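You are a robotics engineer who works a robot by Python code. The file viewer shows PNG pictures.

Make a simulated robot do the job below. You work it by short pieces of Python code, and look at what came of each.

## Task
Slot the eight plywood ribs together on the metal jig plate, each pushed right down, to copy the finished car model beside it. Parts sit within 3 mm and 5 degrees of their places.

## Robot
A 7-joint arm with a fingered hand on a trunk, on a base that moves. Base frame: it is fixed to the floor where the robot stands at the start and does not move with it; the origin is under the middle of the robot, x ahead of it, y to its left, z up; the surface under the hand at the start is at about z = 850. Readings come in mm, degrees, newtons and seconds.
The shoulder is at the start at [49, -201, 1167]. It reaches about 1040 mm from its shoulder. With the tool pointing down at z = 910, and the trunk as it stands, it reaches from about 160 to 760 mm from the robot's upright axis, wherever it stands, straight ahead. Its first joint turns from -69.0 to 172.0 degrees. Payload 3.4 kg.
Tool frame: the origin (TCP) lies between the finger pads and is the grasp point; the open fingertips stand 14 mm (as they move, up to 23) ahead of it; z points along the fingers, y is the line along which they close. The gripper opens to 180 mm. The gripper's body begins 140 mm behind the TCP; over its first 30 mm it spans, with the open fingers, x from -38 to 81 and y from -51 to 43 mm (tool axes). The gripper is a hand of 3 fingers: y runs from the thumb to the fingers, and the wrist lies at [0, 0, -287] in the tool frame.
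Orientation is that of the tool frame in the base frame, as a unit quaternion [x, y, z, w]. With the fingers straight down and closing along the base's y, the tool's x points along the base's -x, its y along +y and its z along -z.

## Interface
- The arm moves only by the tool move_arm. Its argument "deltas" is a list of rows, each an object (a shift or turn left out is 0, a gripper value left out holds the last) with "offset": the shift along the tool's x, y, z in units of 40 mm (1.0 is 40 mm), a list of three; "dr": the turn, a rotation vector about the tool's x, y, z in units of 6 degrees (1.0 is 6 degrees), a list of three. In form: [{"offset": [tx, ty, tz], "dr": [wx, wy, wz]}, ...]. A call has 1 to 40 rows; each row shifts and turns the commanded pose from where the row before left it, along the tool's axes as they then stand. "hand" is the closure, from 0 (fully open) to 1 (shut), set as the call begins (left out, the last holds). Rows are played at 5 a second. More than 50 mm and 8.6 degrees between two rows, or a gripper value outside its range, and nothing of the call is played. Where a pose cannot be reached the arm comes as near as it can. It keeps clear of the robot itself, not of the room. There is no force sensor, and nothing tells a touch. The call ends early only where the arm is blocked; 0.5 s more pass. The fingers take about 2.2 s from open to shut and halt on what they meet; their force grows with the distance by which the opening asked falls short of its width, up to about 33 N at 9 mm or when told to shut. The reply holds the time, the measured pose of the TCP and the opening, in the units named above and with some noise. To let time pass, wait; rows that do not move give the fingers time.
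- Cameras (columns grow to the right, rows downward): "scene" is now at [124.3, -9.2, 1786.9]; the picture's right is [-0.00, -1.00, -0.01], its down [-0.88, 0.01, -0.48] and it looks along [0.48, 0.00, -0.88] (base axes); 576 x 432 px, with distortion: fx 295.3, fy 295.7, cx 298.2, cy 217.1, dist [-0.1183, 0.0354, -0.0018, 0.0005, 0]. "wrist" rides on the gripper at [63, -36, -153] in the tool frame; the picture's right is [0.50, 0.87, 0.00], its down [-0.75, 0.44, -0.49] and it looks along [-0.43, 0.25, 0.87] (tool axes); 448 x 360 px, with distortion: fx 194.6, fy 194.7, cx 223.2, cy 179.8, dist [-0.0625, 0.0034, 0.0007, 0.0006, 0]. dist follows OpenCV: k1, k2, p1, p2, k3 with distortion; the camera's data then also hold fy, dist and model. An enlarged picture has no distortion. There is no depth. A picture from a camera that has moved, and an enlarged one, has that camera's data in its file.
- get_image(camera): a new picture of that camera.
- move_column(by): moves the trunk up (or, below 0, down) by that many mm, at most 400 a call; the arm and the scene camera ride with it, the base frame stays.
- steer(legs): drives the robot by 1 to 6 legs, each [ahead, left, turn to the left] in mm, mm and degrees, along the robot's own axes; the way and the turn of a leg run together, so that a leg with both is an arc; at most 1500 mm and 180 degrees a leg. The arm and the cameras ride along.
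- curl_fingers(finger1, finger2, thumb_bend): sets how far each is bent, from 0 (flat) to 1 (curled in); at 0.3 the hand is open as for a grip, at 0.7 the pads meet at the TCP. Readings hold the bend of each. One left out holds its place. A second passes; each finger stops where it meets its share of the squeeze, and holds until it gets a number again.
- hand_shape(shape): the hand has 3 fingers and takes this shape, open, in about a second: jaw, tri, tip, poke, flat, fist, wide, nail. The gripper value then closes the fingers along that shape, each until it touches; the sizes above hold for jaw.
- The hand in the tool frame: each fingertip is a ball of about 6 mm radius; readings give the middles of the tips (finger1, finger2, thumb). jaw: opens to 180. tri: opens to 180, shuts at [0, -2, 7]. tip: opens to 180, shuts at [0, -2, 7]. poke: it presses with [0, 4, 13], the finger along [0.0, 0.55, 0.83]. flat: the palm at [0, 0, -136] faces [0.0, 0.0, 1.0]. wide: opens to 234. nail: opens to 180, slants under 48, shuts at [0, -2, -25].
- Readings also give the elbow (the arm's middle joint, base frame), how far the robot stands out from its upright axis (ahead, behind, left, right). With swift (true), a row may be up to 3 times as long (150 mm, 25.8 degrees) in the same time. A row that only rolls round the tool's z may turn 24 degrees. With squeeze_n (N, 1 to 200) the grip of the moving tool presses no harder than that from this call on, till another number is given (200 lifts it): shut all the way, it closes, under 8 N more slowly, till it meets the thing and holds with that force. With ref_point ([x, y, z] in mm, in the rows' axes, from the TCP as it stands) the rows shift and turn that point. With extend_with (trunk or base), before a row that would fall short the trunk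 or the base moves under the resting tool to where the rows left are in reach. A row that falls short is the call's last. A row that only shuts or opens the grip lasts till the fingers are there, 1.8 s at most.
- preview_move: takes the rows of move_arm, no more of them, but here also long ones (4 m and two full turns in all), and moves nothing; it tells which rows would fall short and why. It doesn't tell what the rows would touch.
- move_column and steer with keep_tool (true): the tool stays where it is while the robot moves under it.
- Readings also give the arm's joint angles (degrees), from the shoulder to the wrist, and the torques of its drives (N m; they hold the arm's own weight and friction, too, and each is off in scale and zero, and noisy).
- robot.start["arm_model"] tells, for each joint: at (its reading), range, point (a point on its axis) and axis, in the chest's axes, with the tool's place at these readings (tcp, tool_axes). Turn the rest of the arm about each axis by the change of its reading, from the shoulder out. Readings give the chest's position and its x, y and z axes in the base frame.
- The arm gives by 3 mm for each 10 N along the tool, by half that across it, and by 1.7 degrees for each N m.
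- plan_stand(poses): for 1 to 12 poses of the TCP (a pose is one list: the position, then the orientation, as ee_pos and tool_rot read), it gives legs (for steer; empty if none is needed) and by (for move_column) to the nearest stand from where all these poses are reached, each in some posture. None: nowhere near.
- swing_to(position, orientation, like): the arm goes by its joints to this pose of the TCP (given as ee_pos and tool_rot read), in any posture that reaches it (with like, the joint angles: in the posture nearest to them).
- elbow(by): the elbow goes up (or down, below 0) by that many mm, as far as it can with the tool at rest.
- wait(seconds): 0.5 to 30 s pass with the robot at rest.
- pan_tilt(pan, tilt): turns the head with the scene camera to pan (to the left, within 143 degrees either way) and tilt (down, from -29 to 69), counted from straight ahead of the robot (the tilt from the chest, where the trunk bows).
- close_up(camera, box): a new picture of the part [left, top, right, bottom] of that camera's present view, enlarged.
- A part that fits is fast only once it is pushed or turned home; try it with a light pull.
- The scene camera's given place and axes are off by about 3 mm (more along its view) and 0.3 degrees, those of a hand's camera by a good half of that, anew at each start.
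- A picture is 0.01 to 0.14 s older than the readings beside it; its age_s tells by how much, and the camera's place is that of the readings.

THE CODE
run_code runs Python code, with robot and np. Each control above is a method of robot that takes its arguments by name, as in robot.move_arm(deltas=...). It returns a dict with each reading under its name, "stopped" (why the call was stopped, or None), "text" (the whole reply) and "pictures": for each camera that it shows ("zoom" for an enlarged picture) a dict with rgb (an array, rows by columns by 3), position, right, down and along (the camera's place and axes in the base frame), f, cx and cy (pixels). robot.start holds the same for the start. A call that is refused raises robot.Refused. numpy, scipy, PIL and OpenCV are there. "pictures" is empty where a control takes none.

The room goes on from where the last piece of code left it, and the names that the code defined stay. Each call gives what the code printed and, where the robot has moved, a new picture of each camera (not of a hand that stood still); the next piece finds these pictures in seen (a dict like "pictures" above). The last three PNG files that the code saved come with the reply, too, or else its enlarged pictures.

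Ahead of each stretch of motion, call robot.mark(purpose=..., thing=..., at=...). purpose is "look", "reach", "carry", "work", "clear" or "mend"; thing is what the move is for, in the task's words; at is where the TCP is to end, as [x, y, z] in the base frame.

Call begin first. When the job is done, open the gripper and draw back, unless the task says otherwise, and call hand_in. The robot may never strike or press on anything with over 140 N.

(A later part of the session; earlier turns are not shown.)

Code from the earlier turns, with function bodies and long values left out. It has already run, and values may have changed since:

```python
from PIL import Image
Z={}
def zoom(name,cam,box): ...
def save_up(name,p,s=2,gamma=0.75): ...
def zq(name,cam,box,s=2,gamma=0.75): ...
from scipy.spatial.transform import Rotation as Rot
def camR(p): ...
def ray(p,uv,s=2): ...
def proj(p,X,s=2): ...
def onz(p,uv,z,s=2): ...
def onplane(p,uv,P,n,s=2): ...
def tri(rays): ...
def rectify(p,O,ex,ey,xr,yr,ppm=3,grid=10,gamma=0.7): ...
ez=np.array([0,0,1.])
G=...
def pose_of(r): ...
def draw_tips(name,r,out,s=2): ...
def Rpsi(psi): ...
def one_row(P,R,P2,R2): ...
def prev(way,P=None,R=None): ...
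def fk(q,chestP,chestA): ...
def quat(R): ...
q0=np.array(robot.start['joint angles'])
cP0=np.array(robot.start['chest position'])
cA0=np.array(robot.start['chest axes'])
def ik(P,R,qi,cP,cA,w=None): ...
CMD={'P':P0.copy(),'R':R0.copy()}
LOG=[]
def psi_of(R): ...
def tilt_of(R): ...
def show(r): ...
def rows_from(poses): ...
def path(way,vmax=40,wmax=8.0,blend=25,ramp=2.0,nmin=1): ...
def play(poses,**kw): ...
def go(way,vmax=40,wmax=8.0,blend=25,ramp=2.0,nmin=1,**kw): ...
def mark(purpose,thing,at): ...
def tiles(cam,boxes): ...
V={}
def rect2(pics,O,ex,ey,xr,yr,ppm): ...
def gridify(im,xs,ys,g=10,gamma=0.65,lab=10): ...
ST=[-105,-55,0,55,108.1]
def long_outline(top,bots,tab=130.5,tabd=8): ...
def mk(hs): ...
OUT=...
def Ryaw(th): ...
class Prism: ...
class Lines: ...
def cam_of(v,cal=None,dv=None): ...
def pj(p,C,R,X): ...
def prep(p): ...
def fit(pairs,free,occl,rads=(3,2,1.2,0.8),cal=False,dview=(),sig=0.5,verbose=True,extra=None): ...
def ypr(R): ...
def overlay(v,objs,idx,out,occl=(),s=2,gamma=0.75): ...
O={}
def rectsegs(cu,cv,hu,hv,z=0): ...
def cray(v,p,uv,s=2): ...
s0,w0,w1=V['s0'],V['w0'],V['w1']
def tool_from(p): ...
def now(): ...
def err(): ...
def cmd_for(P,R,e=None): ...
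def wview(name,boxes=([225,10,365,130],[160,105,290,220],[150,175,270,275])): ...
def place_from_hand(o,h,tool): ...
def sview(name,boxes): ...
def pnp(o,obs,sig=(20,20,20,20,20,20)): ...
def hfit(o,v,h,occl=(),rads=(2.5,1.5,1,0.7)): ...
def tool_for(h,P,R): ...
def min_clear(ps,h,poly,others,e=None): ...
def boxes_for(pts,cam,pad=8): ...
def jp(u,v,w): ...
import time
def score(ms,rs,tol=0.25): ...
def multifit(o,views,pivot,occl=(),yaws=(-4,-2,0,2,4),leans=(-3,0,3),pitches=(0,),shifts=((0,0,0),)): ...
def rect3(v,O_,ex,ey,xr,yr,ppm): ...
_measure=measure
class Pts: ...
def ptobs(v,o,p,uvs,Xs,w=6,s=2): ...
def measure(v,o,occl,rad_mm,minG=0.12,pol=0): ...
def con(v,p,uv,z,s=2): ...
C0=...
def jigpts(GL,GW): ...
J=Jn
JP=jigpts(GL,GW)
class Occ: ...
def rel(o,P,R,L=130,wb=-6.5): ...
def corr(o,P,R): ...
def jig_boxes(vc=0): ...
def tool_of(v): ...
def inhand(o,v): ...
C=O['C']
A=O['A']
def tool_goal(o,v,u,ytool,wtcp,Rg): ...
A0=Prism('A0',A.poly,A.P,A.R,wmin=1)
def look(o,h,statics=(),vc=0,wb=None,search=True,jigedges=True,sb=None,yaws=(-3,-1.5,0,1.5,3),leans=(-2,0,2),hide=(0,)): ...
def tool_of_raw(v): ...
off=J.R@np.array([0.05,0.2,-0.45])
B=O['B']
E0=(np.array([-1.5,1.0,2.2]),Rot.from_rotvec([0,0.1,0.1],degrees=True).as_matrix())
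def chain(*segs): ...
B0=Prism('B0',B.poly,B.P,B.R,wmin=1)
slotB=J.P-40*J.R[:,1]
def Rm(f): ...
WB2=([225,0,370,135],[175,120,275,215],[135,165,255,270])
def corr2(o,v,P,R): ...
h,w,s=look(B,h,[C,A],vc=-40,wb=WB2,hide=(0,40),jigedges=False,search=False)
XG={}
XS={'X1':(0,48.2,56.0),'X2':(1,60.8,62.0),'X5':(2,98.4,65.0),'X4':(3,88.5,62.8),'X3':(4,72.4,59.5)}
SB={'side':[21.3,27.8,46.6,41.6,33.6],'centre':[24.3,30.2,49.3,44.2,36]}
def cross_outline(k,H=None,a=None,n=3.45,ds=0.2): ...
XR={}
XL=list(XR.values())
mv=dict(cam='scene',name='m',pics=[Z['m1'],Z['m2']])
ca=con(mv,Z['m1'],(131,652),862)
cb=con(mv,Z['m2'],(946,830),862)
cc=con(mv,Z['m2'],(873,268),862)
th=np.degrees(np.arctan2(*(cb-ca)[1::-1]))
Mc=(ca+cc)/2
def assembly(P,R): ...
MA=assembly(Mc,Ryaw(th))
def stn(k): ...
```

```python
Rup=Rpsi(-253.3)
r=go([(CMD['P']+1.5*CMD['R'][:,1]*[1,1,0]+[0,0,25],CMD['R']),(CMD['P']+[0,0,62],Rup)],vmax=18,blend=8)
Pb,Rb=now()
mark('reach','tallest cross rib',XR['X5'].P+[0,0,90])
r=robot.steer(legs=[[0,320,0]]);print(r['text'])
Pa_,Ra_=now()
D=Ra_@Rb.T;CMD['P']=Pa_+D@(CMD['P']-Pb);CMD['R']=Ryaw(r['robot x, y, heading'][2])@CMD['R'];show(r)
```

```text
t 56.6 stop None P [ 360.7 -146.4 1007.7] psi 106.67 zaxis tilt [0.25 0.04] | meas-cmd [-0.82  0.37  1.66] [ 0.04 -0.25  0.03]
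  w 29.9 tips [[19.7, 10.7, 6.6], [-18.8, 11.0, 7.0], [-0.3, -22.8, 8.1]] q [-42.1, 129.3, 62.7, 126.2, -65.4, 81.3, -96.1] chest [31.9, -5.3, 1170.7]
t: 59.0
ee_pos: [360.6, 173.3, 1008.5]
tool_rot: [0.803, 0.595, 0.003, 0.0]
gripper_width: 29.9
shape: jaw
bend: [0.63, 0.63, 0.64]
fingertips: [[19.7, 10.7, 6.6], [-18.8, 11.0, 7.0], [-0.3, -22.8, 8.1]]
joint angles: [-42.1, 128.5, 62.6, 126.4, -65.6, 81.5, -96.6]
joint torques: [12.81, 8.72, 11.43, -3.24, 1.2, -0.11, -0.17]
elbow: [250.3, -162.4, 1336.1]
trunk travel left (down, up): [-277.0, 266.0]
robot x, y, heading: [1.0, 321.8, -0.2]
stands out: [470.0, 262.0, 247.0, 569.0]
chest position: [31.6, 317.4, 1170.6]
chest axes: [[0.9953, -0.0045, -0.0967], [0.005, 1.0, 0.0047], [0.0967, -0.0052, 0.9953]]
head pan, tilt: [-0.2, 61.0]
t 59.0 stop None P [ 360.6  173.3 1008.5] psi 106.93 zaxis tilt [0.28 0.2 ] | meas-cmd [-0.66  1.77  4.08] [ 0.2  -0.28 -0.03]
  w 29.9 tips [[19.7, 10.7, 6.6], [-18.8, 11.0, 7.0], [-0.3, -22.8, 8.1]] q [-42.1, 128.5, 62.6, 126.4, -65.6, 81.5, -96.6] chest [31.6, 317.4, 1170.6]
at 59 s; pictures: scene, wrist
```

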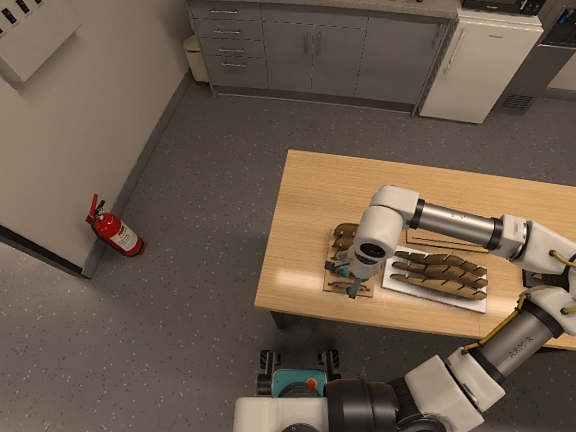

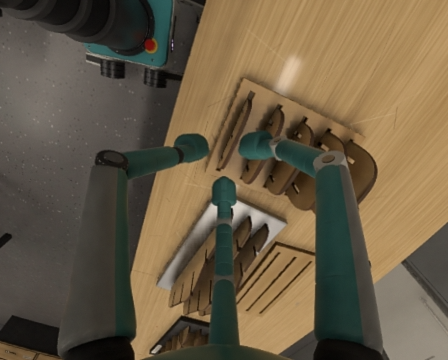

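```python
LJ=[B,C,A]
sN=sview('sN',jig_boxes(0));sN['sig']=[5,5,5,.3,.3,.3]
wN=wview('wN',([200,70,310,185],[255,105,385,215],[155,195,290,315]));wN['sig']=[5,5,5,.3,.3,.3]
overlay(sN,LJ,[0],'o1.png',LJ);overlay(wN,XL,[0,1],'o2.png',XL,s=1.5);overlay(wN,LJ,[2],'o3.png',LJ,s=2)
```

```text
at 59 s; pictures: o1.png, o2.png, o3.png
```

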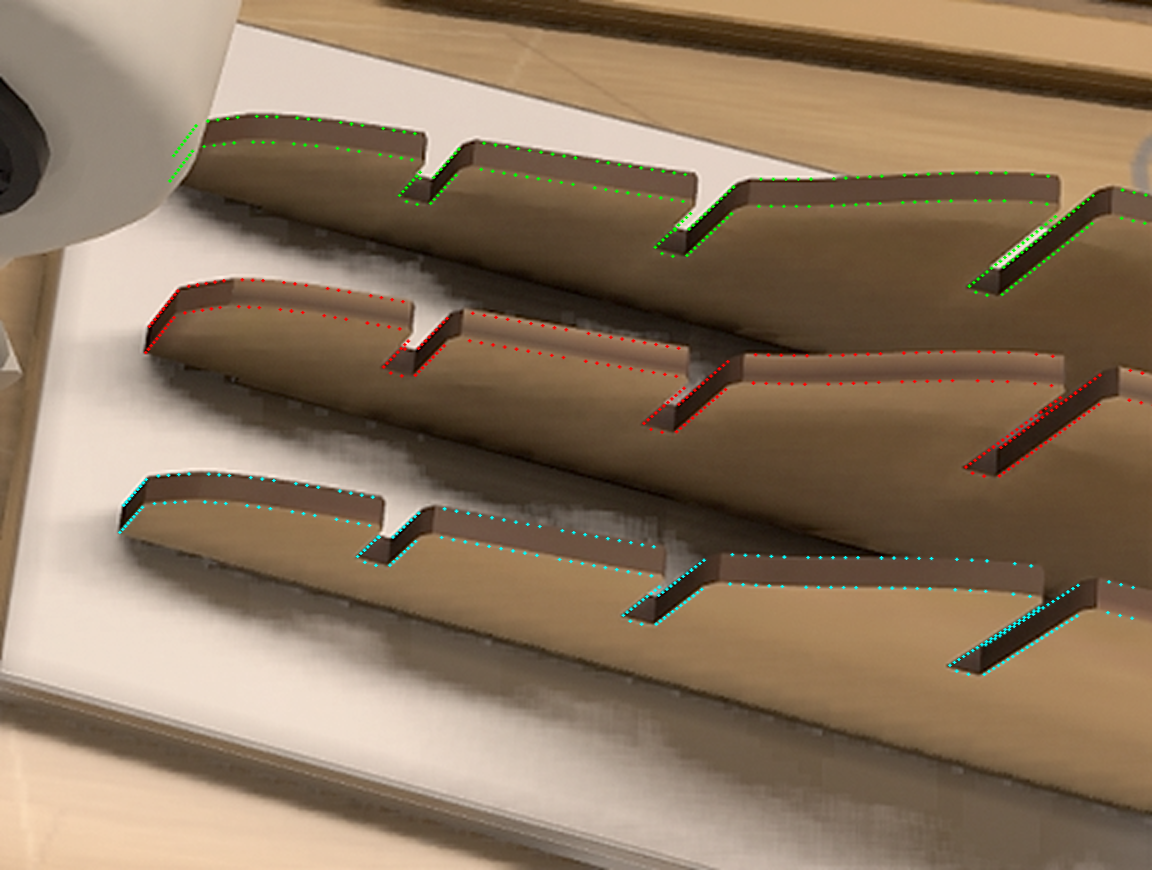

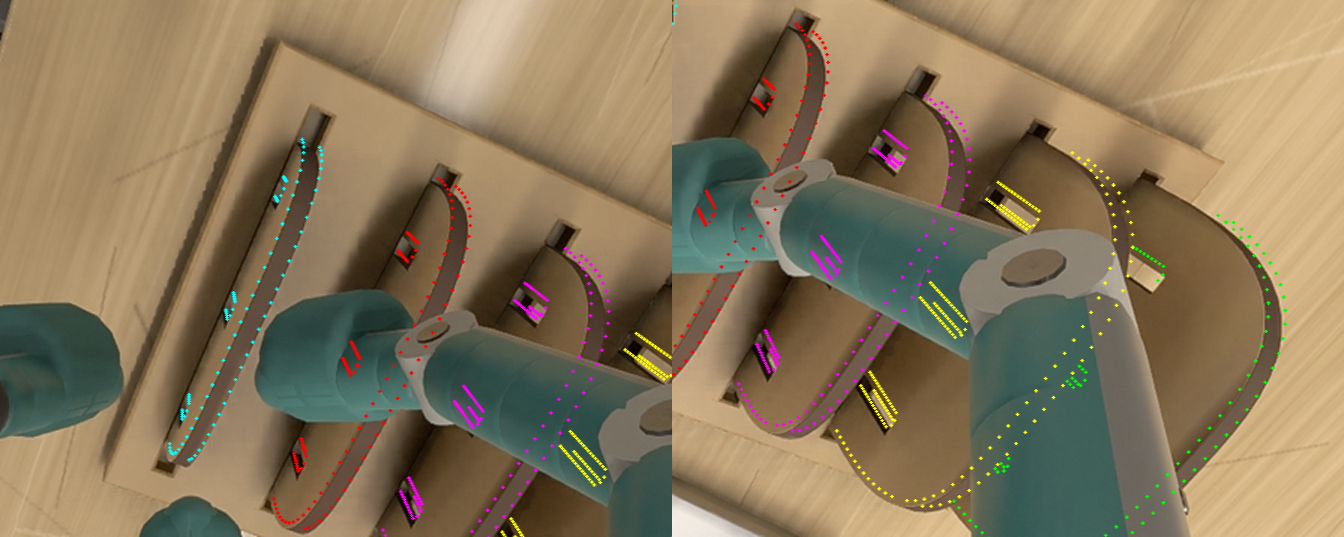

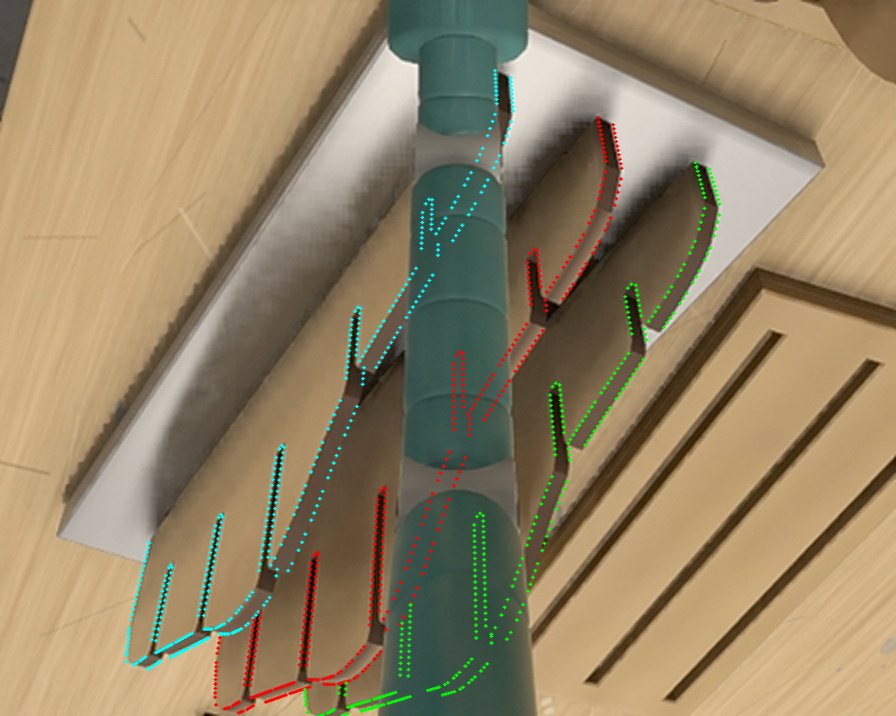

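```python
def with_occ(v,occ):
    old=v.get('mask')
    v['occ']=occ
_m2=_measure
def measure(v,o,occl,rad_mm,minG=0.12,pol=0):
    if isinstance(o,Pts): return o.ms
    return _m2(v,o,v.get('occ',occl),rad_mm,minG,pol)
R0s=[A0,B0,C0]
for n in ('w0','w1','w2'): V[n]['occ']=R0s
s0['occ']=R0s+XL
V['wA1']['occ']=[A0,B0,C];V['wB1']['occ']=[B0,A,C]
for n in ('w21','s21','sN'): V[n]['occ']=LJ
wN['occ']=LJ+XL;V['w14']['occ']=[C];V['s14']['occ']=[C];V['w17']['occ']=[A,C];V['s17']['occ']=[A,C]
for o in XL: o.P[2]=851.2
wN['d']=np.zeros(6)
ms,rs=fit([(wN,o) for o in XL],{},[],rads=(3,2,1.2),dview=[wN])
prs=[(V[v],b) for v in ('s0','w0','w1','w2') for b in R0s]+[(V['wA1'],b) for b in (A0,B0,C)]+[(V['wB1'],b) for b in (B0,A,C)]+[(V[v],b) for v in ('w21','s21','sN','wN') for b in LJ]+[(V[v],C) for v in ('w14','s14')]+[(V[v],b) for v in ('w17','s17') for b in (A,C)]+[(v,b) for v in (s0,wN) for b in XL]+[(s0,J,-1),(V['s14'],J,-1),(None,JP)]
dv=[V[n] for n in ('w0','w1','w2','w6','wA1','wB1','w21','wN','w14','w17','s0','s21','sN','s14','s17')]
for v in dv: v['sig']=[.5,.5,.5,.06,.06,.06] if v['cam']=='wrist' else [.3,.3,.3,.03,.03,.03]
fr3={o:[3,3,3,0.3,0.1,0.5] for o in R0s+LJ+XL};fr3[J]=[3,3,3,.02,.02,1]
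t0=time.time();ms,rs=fit(prs,fr3,[],rads=(1.5,1,0.7),cal=True,dview=dv);print(time.time()-t0)
overlay(wN,XL,[0,1],'o2.png',XL,s=1.5)
for o in LJ: rel(o,J.P,J.R)
```

```text
wN/X1 n104 med0.07; wN/X2 n92 med0.14; wN/X5 n58 med0.15; wN/X4 n139 med0.20; wN/X3 n121 med0.25
wN [-0.57 -2.87  0.52 -0.07  0.28  0.03]
s0/A0 n459 med0.08; s0/B0 n410 med0.09; s0/C0 n443 med0.13; w0/A0 n424 med0.10; w0/B0 n424 med0.10; w0/C0 n456 med0.16; w1/A0 n284 med0.10; w1/B0 n302 med0.08; w1/C0 n391 med0.10; w2/A0 n257 med0.14; w2/B0 n309 med0.08; w2/C0 n451 med0.08; wA1/A0 n421 med0.06; wA1/B0 n89 med0.07; wA1/C n162 med0.14; wB1/B0 n371 med0.05; wB1/A n120 med0.12; wB1/C n90 med0.10; w21/B n383 med0.08; w21/C n330 med0.08; w21/A n231 med0.11; s21/B n397 med0.09; s21/C n304 med0.10; s21/A n226 med0.10; sN/B n446 med0.07; sN/C n486 med0.08; sN/A n442 med0.10; wN/B n310 med0.13; wN/C n270 med0.20; wN/A n163 med0.18; w14/C n401 med0.07; s14/C n330 med0.11; w17/A n427 med0.06; w17/C n335 med0.09; s17/A n317 med0.09; s17/C n426 med0.08; s0/X1 n105 med0.04; s0/X2 n135 med0.04; s0/X5 n251 med0.09; s0/X4 n220 med0.06; s0/X3 n166 med0.09; wN/X1 n103 med0.04; wN/X2 n92 med0.07; wN/X5 n55 med0.13; wN/X4 n138 med0.10; wN/X3 n123 med0.12; s0/jig n570 med0.15; s14/jig n314 med0.08; w0/jig n12 med0.18; w6/jig n12 med0.10
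A0 [ 528.16 -206.79  859.61] yaw,pitch,roll [-99.22   0.15   0.06] sd [0.23 0.23 0.8  0.06 0.04 0.06]
B0 [ 572.59 -214.22  859.67] yaw,pitch,roll [80.77  0.14 -0.12] sd [0.26 0.23 0.8  0.05 0.04 0.06]
C0 [ 617.03 -221.44  859.74] yaw,pitch,roll [-99.22  -0.11   0.16] sd [0.28 0.23 0.8  0.06 0.04 0.06]
B [ 368.57 -118.14  863.9 ] yaw,pitch,roll [-106.63    0.1    -0.  ] sd [0.22 0.22 0.8  0.06 0.05 0.06]
C [ 407.01 -129.78  864.06] yaw,pitch,roll [-106.78   -0.06    0.06] sd [0.21 0.21 0.79 0.05 0.03 0.06]
A [ 445.45 -141.16  863.86] yaw,pitch,roll [-106.73    0.15    0.07] sd [0.21 0.22 0.79 0.06 0.04 0.06]
X1 [380.08 161.77 852.92] yaw,pitch,roll [-99.21   0.02  -0.04] sd [0.24 0.34 0.89 0.19 0.1  0.09]
X2 [424.69 154.56 852.4 ] yaw,pitch,roll [-99.19   0.02   0.15] sd [0.22 0.35 0.89 0.2  0.1  0.09]
X5 [557.8  133.13 852.29] yaw,pitch,roll [-99.3    0.08  -0.24] sd [0.25 0.41 0.85 0.17 0.09 0.11]
X4 [513.56 140.3  852.46] yaw,pitch,roll [-99.22   0.05  -0.09] sd [0.22 0.35 0.82 0.15 0.09 0.09]
X3 [469.   147.42 852.11] yaw,pitch,roll [-99.23  -0.02  -0.31] sd [0.22 0.35 0.84 0.18 0.1  0.1 ]
jig [ 406.9  -129.66  863.98] yaw,pitch,roll [-106.74   -0.     -0.02] sd [0.21 0.22 0.82 0.02 0.02 0.06]
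CAL {'scene': array([-1.65, -0.32,  4.65,  0.09, -0.2 ,  0.03]), 'wrist': array([ 0.41, -0.41,  0.36, -0.04, -0.26,  0.  ])} sd [0.59 0.72 0.73 0.04 0.04 0.05 0.27 0.44 0.7  0.03 0.04 0.05]
w0 [-0.8   0.28 -0.19 -0.04 -0.04  0.03]
w1 [-0.08 -0.74  0.2   0.04  0.   -0.03]
w2 [-0.55  0.01 -0.19  0.01 -0.04  0.02]
w6 [-0.13 -0.16  0.05  0.01  0.01 -0.04]
wA1 [ 0.08  0.83 -0.04 -0.03  0.02 -0.04]
wB1 [ 0.01 -0.24  0.21  0.02 -0.03  0.02]
w21 [0.2  0.09 0.49 0.01 0.01 0.08]
wN [ 0.14 -0.4  -1.1  -0.06 -0.01 -0.04]
w14 [ 0.51  0.7   0.28 -0.    0.02  0.05]
w17 [ 0.66 -0.4   0.31  0.03  0.01 -0.05]
s0 [-0.03  0.02  0.07  0.    0.   -0.  ]
s21 [ 0.07  0.01  0.08  0.   -0.   -0.  ]
sN [-0.1  -0.04 -0.17 -0.   -0.    0.01]
s14 [-0.04 -0.04 -0.13 -0.    0.    0.  ]
s17 [ 0.07  0.03  0.18 -0.    0.   -0.01]
16.08460545539856
rel [  0.01 -40.02  -0.09] ypr [0.11 0.11 0.01] | bottom ends [ -0.   -40.28  -6.35] [ -0.   -39.77  -6.83]
rel [0.08 0.14 0.08] ypr [-0.03 -0.06  0.07] | bottom ends [ 0.08  0.22 -6.56] [ 0.08  0.07 -6.28]
rel [-0.1  40.23 -0.11] ypr [0.02 0.15 0.08] | bottom ends [-0.11 40.21 -6.26] [-0.12 40.28 -6.96]
at 59 s; pictures: o2.png
```

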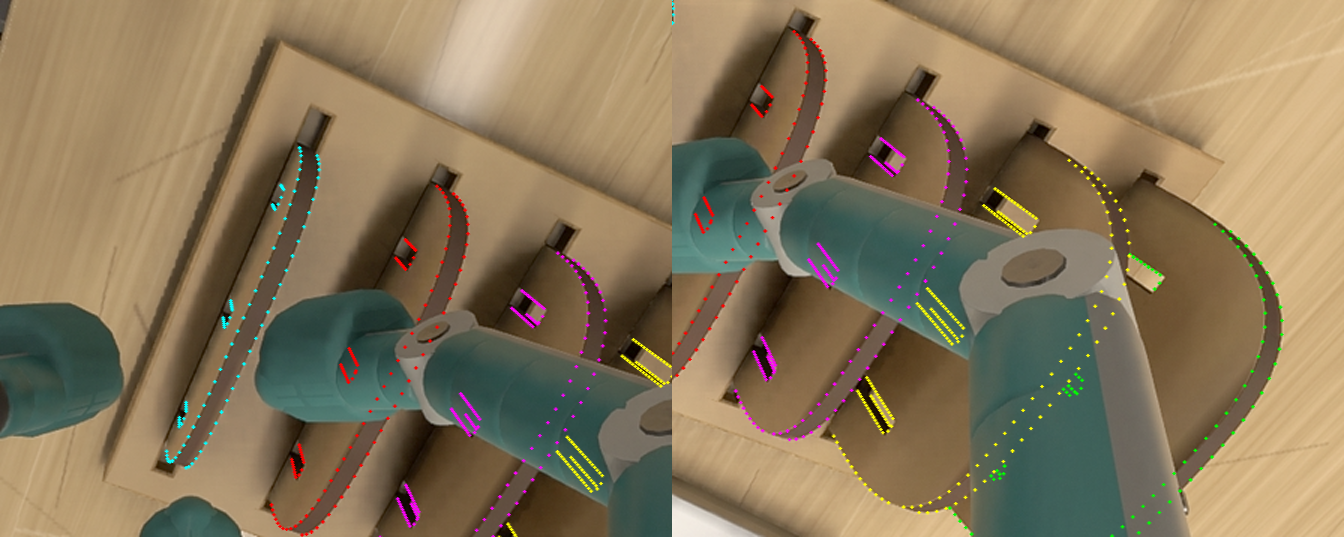

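```python
off=J.R@np.array([0,0.1,-0.05])
CMD['P']=np.array(r['ee_pos'])-np.array([-1.0,0.6,2.0])
def reach_cross(k,psi,pre=(),hand=0.83,E=E0):
    o=XR[k];Rg=Rpsi(psi)
    g=o.P+[0,0,XS[k][1]-3]+0*Rg[:,1]
    Pc,Rc=cmd_for(g,Rg,E)
    mark('reach','cross rib '+NAME[k],g)
    ps=chain((list(pre)+[(np.r_[(Pc+2.5*Rg[:,1])[:2],max(Pc[2]+50,ZT[0])],Rc),(Pc+2.5*Rg[:,1]+[0,0,28],Rc)],dict(vmax=32,blend=16,ramp=2)),([(Pc+2.0*Rg[:,1]+[0,0,4],Rc),(Pc,Rc)],dict(vmax=9,blend=2,ramp=1.5)))
    return ps,Rg
NAME={'X5':'for the middle slots','X4':'for the fourth slots','X3':'for the tail slots','X2':'for the second slots','X1':'for the nose slots'}
ZT=[1000]
ps,Rg=reach_cross('X5',-260.75)
print(np.array([np.r_[p,psi_of(R)] for p,R in ps]));print(robot.preview_move(deltas=rows_from(ps))['text'].split('\n')[0])
r=play(ps)
WX=([190,60,320,175],[175,120,275,215],[150,150,270,250])
def rack_look(k,others,tag):
    o=XR[k];w=wview('w'+k+tag,WX);w['sig']=[.6,.6,.6,.08,.08,.08]
    fit([(w,b) for b in [o]+others],{},[o]+others,rads=(2.5,1.5,1,0.7),dview=[w])
    h=inhand(o,w);print(h[0],ypr(h[1]));return w,h
w,h=rack_look('X5',[XR['X4']],'a')
overlay(w,[XR['X5'],XR['X4']],[0,2],'o1.png',XL,s=1.5)
```

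```text
[[ 368.49  171.29 1006.28  106.64]
 [ 389.15  167.06 1005.61  105.86]
 [ 416.69  161.42 1004.71  104.82]
 [ 444.24  155.78 1003.82  103.78]
 [ 471.79  150.14 1002.92  102.74]
 [ 499.34  144.51 1002.03  101.7 ]
 [ 526.88  138.87 1001.13  100.67]
 [ 554.18  133.28  998.68   99.64]
 [ 561.76  131.73  980.52   99.35]
 [ 561.76  131.73  973.49   99.35]
 [ 561.71  131.73  970.91   99.35]
 [ 561.55  131.76  963.17   99.35]
 [ 561.39  131.79  955.42   99.35]
 [ 560.42  131.94  947.81   99.35]
 [ 559.3   132.13  945.49   99.35]]
every row is in reach
t 62.3 stop None P [560.  136.4 948.2] psi 99.33 zaxis tilt [0.5  0.12] | meas-cmd [0.7  4.27 2.71] [ 0.12 -0.4   0.02]
  w 29.9 tips [[19.7, 10.7, 6.6], [-18.8, 11.0, 7.0], [-0.3, -22.8, 8.1]] q [-55.8, 136.8, 58.8, 93.4, -70.3, 78.5, -128.2] chest [32.7, 319.6, 1167.6]
wX5a/X5 n202 med0.06; wX5a/X4 n106 med0.10
wX5a [ 0.72  1.11 -0.05 -0.05 -0.04  0.03]
[-4.03 -1.38 95.59] [179.84   0.2  179.26]
at 62 s; pictures: scene, wrist, o1.png
```

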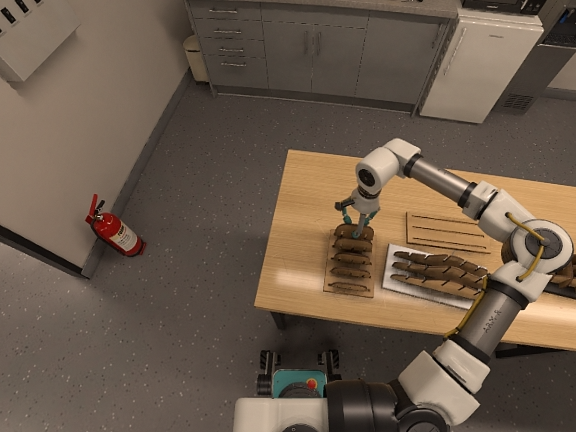

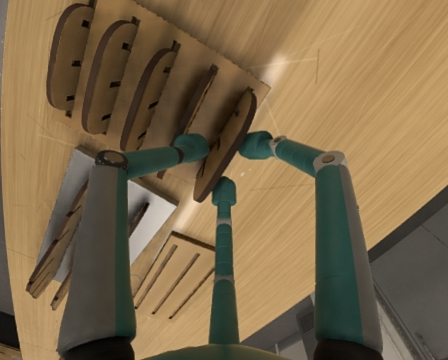

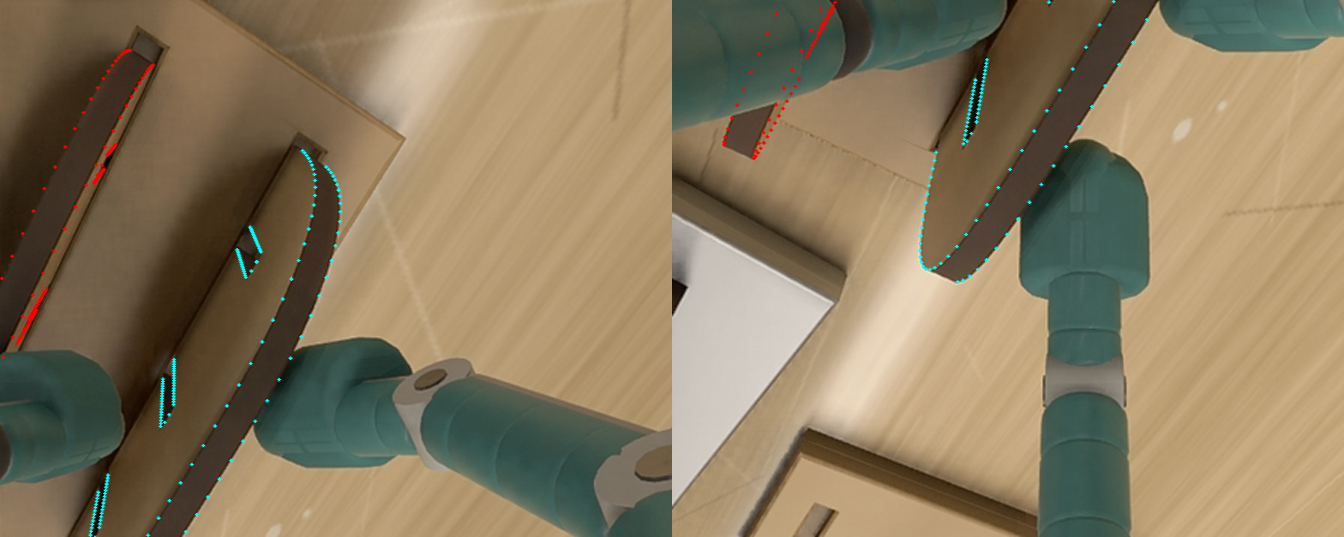

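```python
def centre_on(k,w,Rg,yt=0.3):
    o=XR[k];g=o.P+(XS[k][1]-3)*o.R[:,2]-yt*Rg[:,1];P,R=tool_of(w);d=g-P;print('off',R.T@d);return d
def pinch_cross(k,others,h):
    o=XR[k];o0=(o.P.copy(),o.R.copy())
    r=robot.curl_fingers(finger1=0.67,finger2=0.67,thumb_bend=0.715);show(r)
    w=wview('w'+k+'b',WX);w['sig']=[.6,.6,.6,.08,.08,.08]
    place_from_hand(o,h,w['tool'])
    multifit(o,[w],o.P,others,yaws=(0,),leans=(-6,-4,-2,0,2,4,6));h=inhand(o,w);print(h[0],ypr(h[1]));rel(o,*o0,L=40,wb=XS[k][1]-10)
    return w,h,o0
d=centre_on('X5',w,Rg)
r=play([(CMD['P']+d*f,CMD['R']) for f in (0.5,1)])
CMD['P']=np.array(r['ee_pos'])-np.array([-1.0,0.6,2.0])
w,h=rack_look('X5',[XR['X4']],'a2')
w,h,o0=pinch_cross('X5',[XR['X4']],h)
overlay(w,[XR['X5']],[0,2],'o1.png',XL,s=1.5)
```

```text
off [-3.69 -0.45  0.2 ]
t 63.0 stop None P [559.  132.3 947.1] psi 99.33 zaxis tilt [0.42 0.21] | meas-cmd [0.75 3.74 1.83] [ 0.21 -0.32  0.02]
  w 29.9 tips [[19.7, 10.7, 6.6], [-18.8, 11.0, 7.0], [-0.3, -22.8, 8.1]] q [-55.6, 136.2, 58.6, 93.7, -70.4, 78.4, -128.5] chest [32.6, 319.5, 1167.6]
wX5a2/X5 n199 med0.05; wX5a2/X4 n100 med0.11
wX5a2 [ 0.4   1.06  0.41 -0.07 -0.02  0.04]
[-0.2  -0.92 94.84] [179.82   0.21 179.32]
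t 64.3 stop None P [558.9 132.3 947. ] psi 99.33 zaxis tilt [0.5  0.12] | meas-cmd [-1.1  0.6  1.9] [ 0.12 -0.4   0.02]
  w 3.2 tips [[12.7, 8.4, 6.8], [-10.2, 7.4, 8.3], [0.0, -6.3, 6.4]] q [-55.6, 136.3, 58.6, 93.7, -70.5, 78.5, -128.5] chest [32.6, 319.5, 1167.6]
scores [149, 148, 67, 60, 60, 54, 50]
wX5b/X5 n158 med0.03
X5 [556.96 134.73 851.95] yaw,pitch,roll [-98.99   0.29  -1.24] sd [0.28 0.21 0.44 0.17 0.38 0.1 ]
[ 0.25 -1.05 94.87] [179.58   0.02 178.35]
rel [-1.45 -1.09 -0.35] ypr [ 0.31  0.21 -1.  ] | bottom ends [-1.13  0.24 88.18] [-1.13  0.66 87.89]
at 64 s; pictures: scene, wrist, o1.png
```

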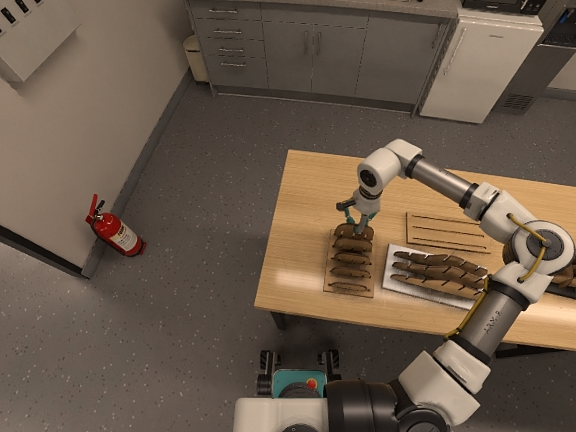

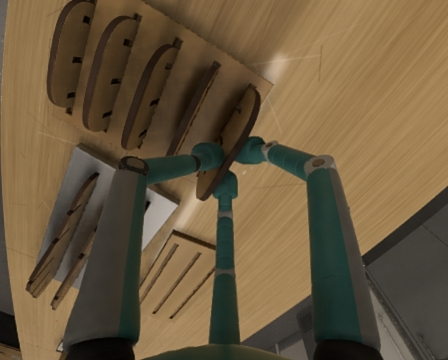

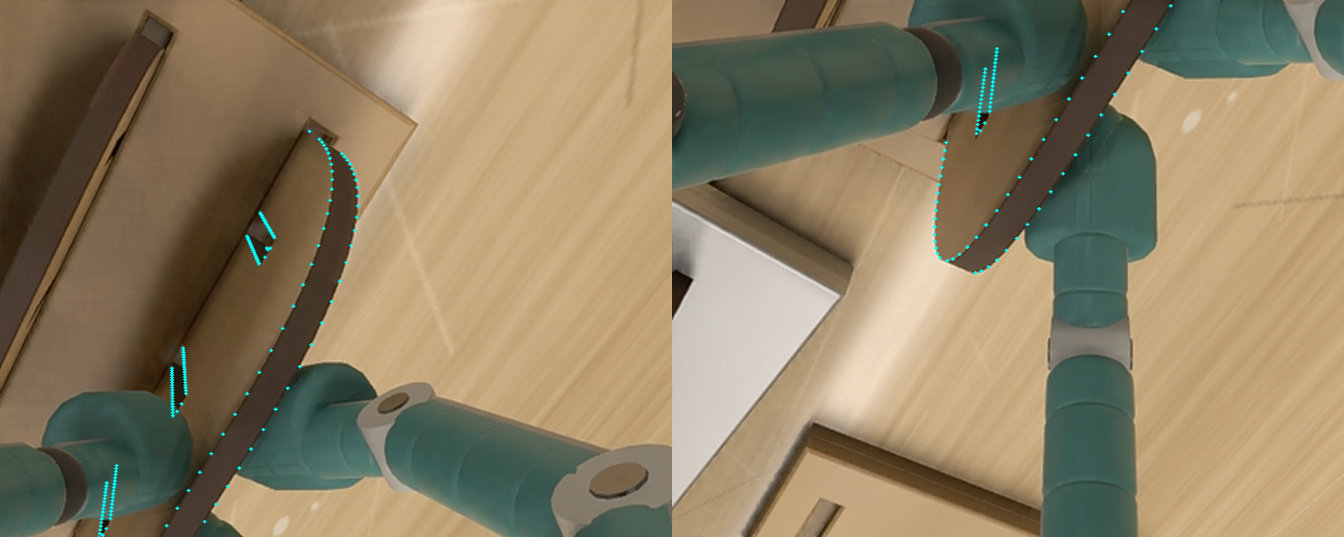

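```python
def station(k,h,psi=-163.3):
    best=None
    for a in (90,-90):
        R=J.R@Ryaw(a);d=abs((psi_of(R@h[1].T)-psi+180)%360-180)
        if best is None or d<best[0]: best=(d,R)
    return stn(k),best[1]
def carry_cross(k,h,w,zbot,others,hover=12,turn0=0.0):
    o=XR[k];Ps,Rs=station(k,h);H=XS[k][1]
    hn=(np.array([h[0][0],0.5,h[0][2]]),Rot.from_euler('ZYX',[ypr(h[1])[0],0,180],degrees=True).as_matrix())
    Pt,Rt=tool_for(hn,Ps+[0,0,H+hover],Rs)
    Pm,Rm_=tool_of(w);eP=np.array([-1.3,0.8,2.2]);Pt=Pt-eP
    Ra=CMD['R'];p0=CMD['P'];zc=max(zbot+H-3-2,Pt[2]+8)
    rv=Rot.from_matrix(Rt@Ra.T).as_rotvec();Rm=lambda f:Rot.from_rotvec(rv*f).as_matrix()@Ra
    ps=chain(([(p0+[0,0,16],Ra),(np.r_[p0[:2],zc],Rm(turn0)),(np.r_[Pt[:2],zc],Rt),(Pt,Rt)],dict(vmax=28,wmax=8,blend=12,ramp=3)))
    print(len(ps),'turn',np.degrees(rv),'clear',min_clear([(p+eP,R) for p,R in ps[2:-1]],hn,o.poly,others),robot.preview_move(deltas=rows_from(ps))['text'].split('\n')[0])
    return ps,hn,Ps,Rs,Pt
ps,hn,Ps,Rs,Pt=carry_cross('X5',h,w,984,[XR['X4'],XR['X3']]+LJ)
print(np.array([np.r_[p,psi_of(R)] for p,R in ps]))
mark('carry','cross rib '+NAME['X5'],Ps+[0,0,XS['X5'][1]+19])
r=play(ps)
def st_boxes(k):
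    u=ST[XS[k][0]];H=XS[k][1]
    return boxes_for([[jp(u,-70,H),jp(u,70,H),jp(u,-70,2*H+15),jp(u,70,2*H+15),jp(u-20,-50,H/2),jp(u+25,-50,H/2),jp(u-20,50,H/2)],[jp(-155,-48,0),jp(-155,48,40),jp(20,-48,0),jp(20,48,100)],[jp(155,-48,0),jp(155,48,60),jp(0,-48,0),jp(0,48,100)]],'scene',3)
WS=([190,60,320,175],[175,120,275,215],[150,150,270,250],[110,40,250,160],[240,120,380,250])
def xlook(k,h,statics,search=True):
    o=XR[k];o.wmin=-1
    hh,w,s=look(o,h,statics,wb=WS,jigedges=False,search=search,sb=st_boxes(k),yaws=(-2,0,2),leans=(-6,-4,-2,0,2,4,6))
    return hh,w,s
o=XR['X5'];h,w,s=xlook('X5',hn,LJ);rel(o,Ps,Rs,L=40,wb=0)
overlay(s,[o]+LJ,[0],'o2.png',[o]+LJ);overlay(w,[o]+LJ,[0,2],'o1.png',[o]+LJ,s=1.5)
```

```text
20 turn [  0.07   0.09 -97.82] clear 17.317241274946724 every row is in reach
[[ 560.    131.7   949.77   99.35]
 [ 560.    131.7   963.76   99.35]
 [ 560.    131.7   987.09   99.35]
 [ 560.    131.7  1015.08   99.35]
 [ 560.    131.7  1043.07   99.35]
 [ 559.58  130.98 1070.98   99.62]
 [ 548.1   111.18 1077.4   107.02]
 [ 535.69   89.79 1077.4   115.02]
 [ 523.28   68.4  1077.4   123.02]
 [ 510.87   47.   1077.4   131.01]
 [ 498.46   25.61 1077.4   139.01]
 [ 486.05    4.22 1077.4   147.01]
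 [ 473.65  -17.17 1077.4   155.01]
 [ 461.24  -38.57 1077.4   163.  ]
 [ 448.83  -59.96 1077.4   171.  ]
 [ 436.42  -81.35 1077.4   179.  ]
 [ 424.01 -102.74 1077.4  -173.  ]
 [ 413.67 -120.57 1077.4  -166.34]
 [ 408.23 -129.94 1071.66 -162.83]
 [ 408.23 -129.94 1067.   -162.83]]
t 69.0 stop None P [ 404.9 -129.4 1068.2] psi -162.86 zaxis tilt [ 0.08 -0.24] | meas-cmd [-3.33  0.54  1.2 ] [-0.25 -0.09  0.03]
  w 3.2 tips [[12.2, 6.7, 6.3], [-11.5, 7.1, 8.1], [0.1, -6.9, 7.1]] q [-20.2, 98.0, 48.5, 100.9, -78.5, 110.6, -55.4] chest [32.4, 316.6, 1170.3]
scores [190, 190, 189, 189, 189, 189, 189, 114]
w22/X5 n204 med0.04
X5 [ 407.88 -129.    973.66] yaw,pitch,roll [162.62   0.06  -0.96] sd [0.15 0.09 0.45 0.1  0.28 0.08]
w22/X5 n204 med0.07; s22/X5 n250 med0.06; w22/B n302 med0.10; s22/B n428 med0.07; w22/C n214 med0.13; s22/C n396 med0.09; w22/A n375 med0.08; s22/A n336 med0.10
X5 [ 406.85 -129.03  974.39] yaw,pitch,roll [162.66  -0.02  -0.76] sd [0.1  0.07 0.19 0.06 0.16 0.05]
w22 [-0.56  0.6   0.68 -0.09  0.08  0.03]
s22 [ 0.24  0.24 -0.12  0.   -0.01 -0.01]
in hand [ 0.17 -1.19 94.04] [-179.77    0.2   179.05]
rel [  0.36  -0.58 110.46] ypr [-0.6  -0.01 -0.76] | bottom ends [  0.37  -0.17 110.46] [  0.36  -1.   110.47]
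at 69 s; pictures: scene, wrist, o2.png, o1.png
```

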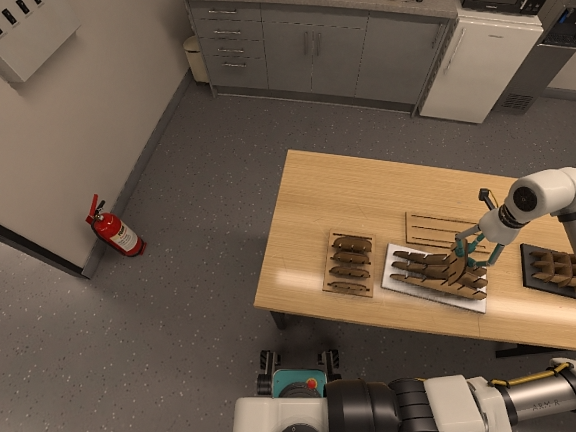

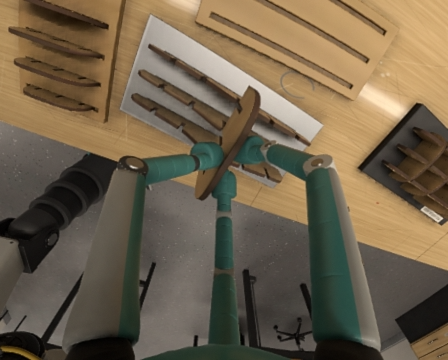

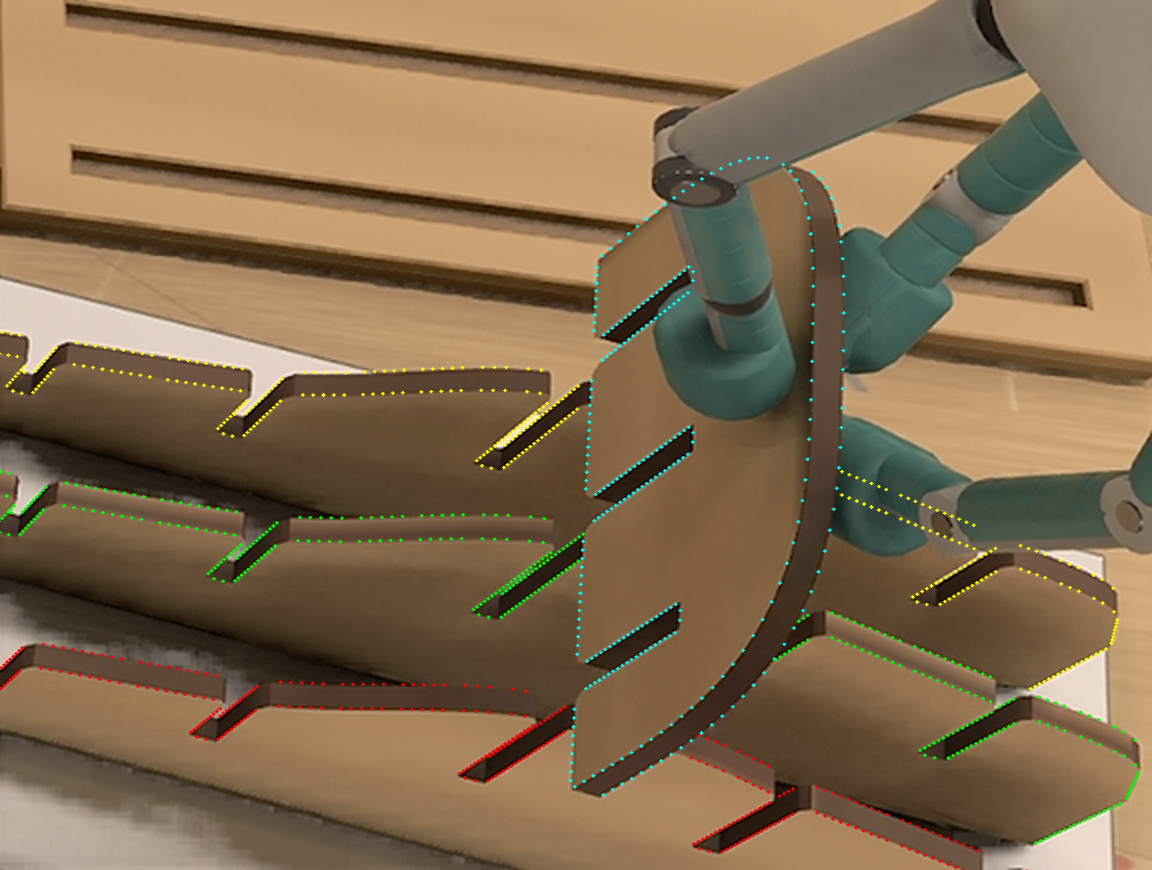

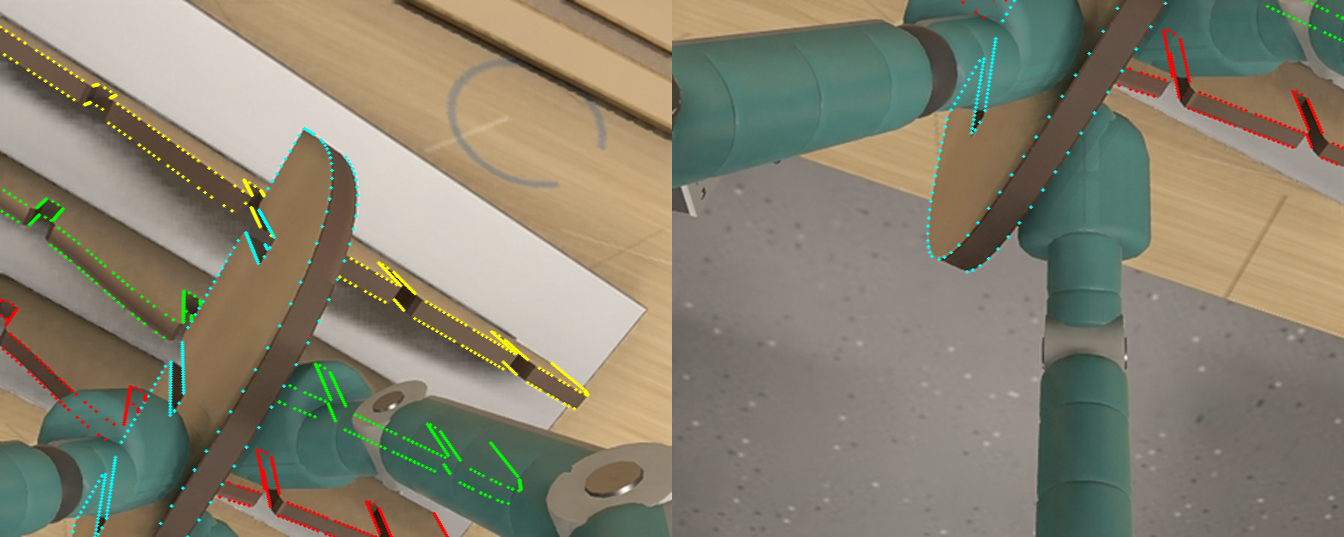

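```python
H=XS['X5'][1]
Pa,Ra=corr2(o,w,Ps+[0,0,H+5],Rs)
r=play([(Pa+[0,0,3],Ra),(Pa,Ra)]+[(Pa-[0,0,z],Ra) for z in (2,4.5,7,9.5,12,14.5,17,19)])
h,w,s=xlook('X5',h,LJ,search=False);rel(o,Ps,Rs,L=40,wb=0)
overlay(s,[o]+LJ,[0],'o2.png',[o]+LJ)
```

```text
t 71.4 stop None P [ 405.4 -129.8 1043.4] psi -163.32 zaxis tilt [-0.1  -0.68] | meas-cmd [-3.34 -0.39  2.46] [ 0.05 -0.13 -0.12]
  w 3.2 tips [[12.2, 6.7, 6.3], [-11.5, 7.1, 8.1], [0.1, -6.9, 7.1]] q [-21.0, 96.4, 46.9, 103.1, -80.4, 108.4, -55.3] chest [32.3, 316.6, 1170.3]
w23/X5 n191 med0.10; s23/X5 n237 med0.06; w23/B n329 med0.10; s23/B n407 med0.07; w23/C n202 med0.11; s23/C n411 med0.10; w23/A n357 med0.06; s23/A n290 med0.11
X5 [ 406.6  -129.16  948.43] yaw,pitch,roll [163.17   0.18  -0.11] sd [0.1  0.07 0.2  0.06 0.17 0.05]
w23 [ 0.28  0.11 -0.66 -0.02  0.1   0.05]
s23 [ 0.28  0.08  0.2   0.01 -0.01  0.01]
in hand [ 0.38 -1.05 93.67] [-179.76    0.17  179.21]
rel [ 0.55 -0.39 84.5 ] ypr [-0.09  0.19 -0.11] | bottom ends [ 0.55 -0.33 84.63] [ 0.55 -0.45 84.36]
at 71 s; pictures: scene, wrist, o2.png
```

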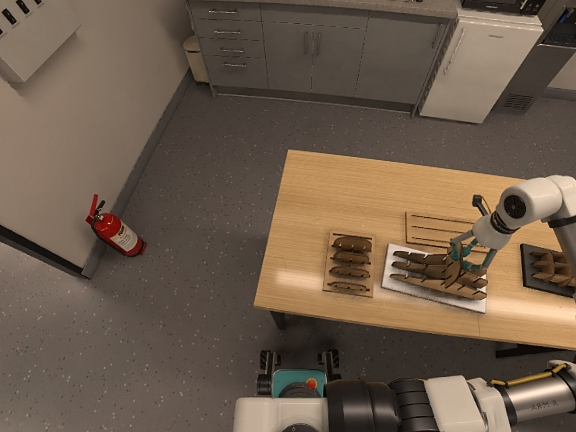

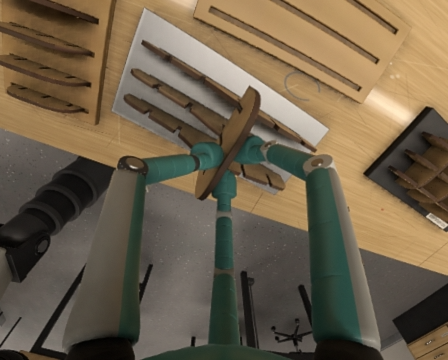

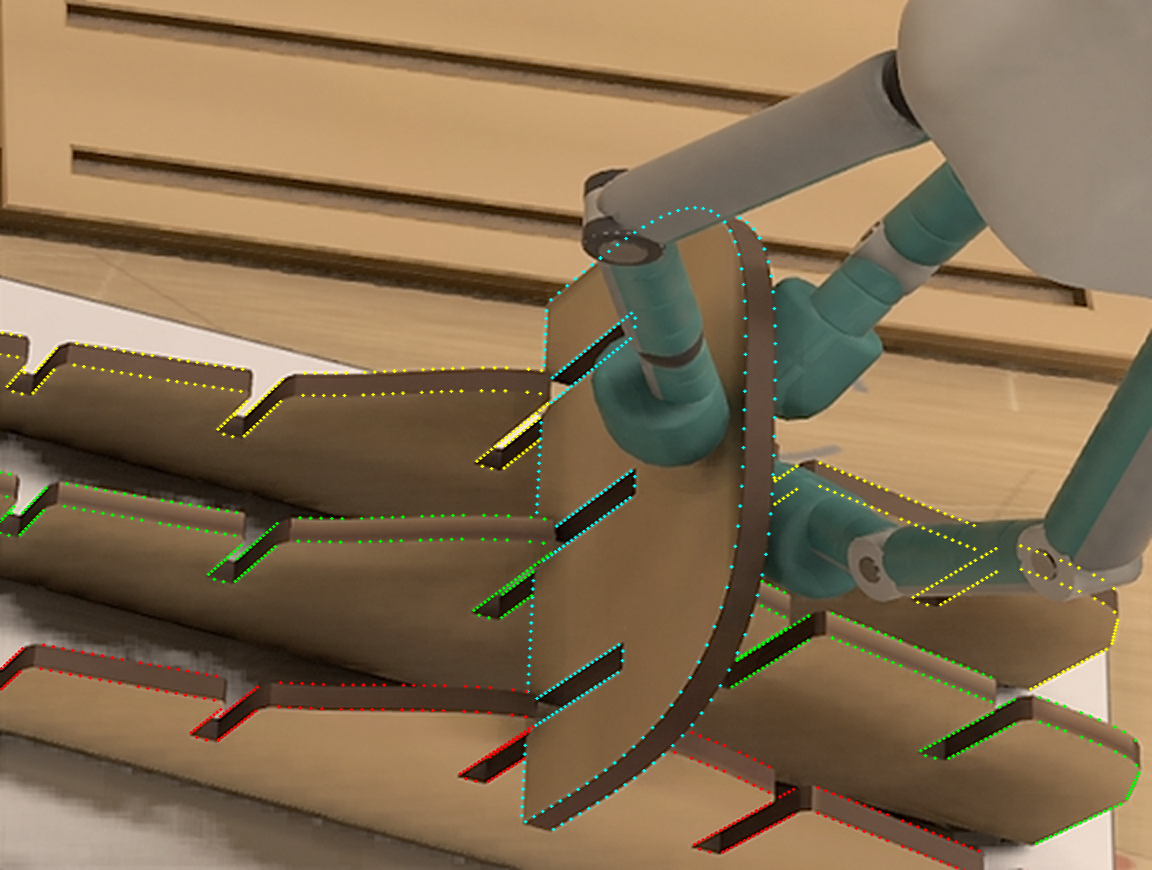

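```python
Pa,Ra=corr2(o,w,Ps+[0,0,80],Rs)
r=play([(Pa+[0,0,2],Ra)]+[(Pa-[0,0,z],Ra) for z in (2,8,14,20,25,29,33,37,42,47,52,55,56)])
h,w,s=xlook('X5',h,LJ,search=False);rel(o,Ps,Rs,L=40,wb=0);print(r['joint torques'],LOG[-2]['joint torques'])
overlay(s,[o]+LJ,[0],'o2.png',[o]+LJ)
```

```text
t 74.4 stop None P [ 407.4 -129.6  982.5] psi -163.32 zaxis tilt [-0.1  -0.68] | meas-cmd [-2.08  0.26  2.06] [ 0.1  -0.35 -0.2 ]
  w 3.2 tips [[12.2, 6.7, 6.3], [-11.1, 6.6, 6.8], [0.1, -6.9, 7.1]] q [-23.5, 93.1, 42.7, 106.2, -84.5, 102.5, -55.2] chest [32.3, 316.5, 1170.3]
w24/X5 n120 med0.07; s24/X5 n82 med0.12; w24/B n330 med0.08; s24/B n397 med0.09; w24/C n309 med0.13; s24/C n340 med0.15; w24/A n280 med0.11; s24/A n319 med0.12
X5 [ 406.62 -130.61  886.32] yaw,pitch,roll [163.21  -0.53   0.95] sd [0.29 0.14 0.36 0.13 0.45 0.09]
w24 [ 0.78  0.74 -0.17 -0.06  0.12  0.19]
s24 [ 0.25  0.28 -0.28  0.01 -0.    0.02]
in hand [-0.86  0.77 94.99] [-179.83    0.88 -179.76]
rel [ 0.1   0.99 22.39] ypr [-0.05 -0.52  0.95] | bottom ends [ 0.11  1.03 22.03] [ 0.1   0.96 22.75]
[8.06, 18.53, 12.78, 0.63, 1.22, -0.1, -0.13] [8.64, 18.23, 13.22, -0.58, 0.91, 0.05, -0.29]
at 74 s; pictures: scene, wrist, o2.png
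```

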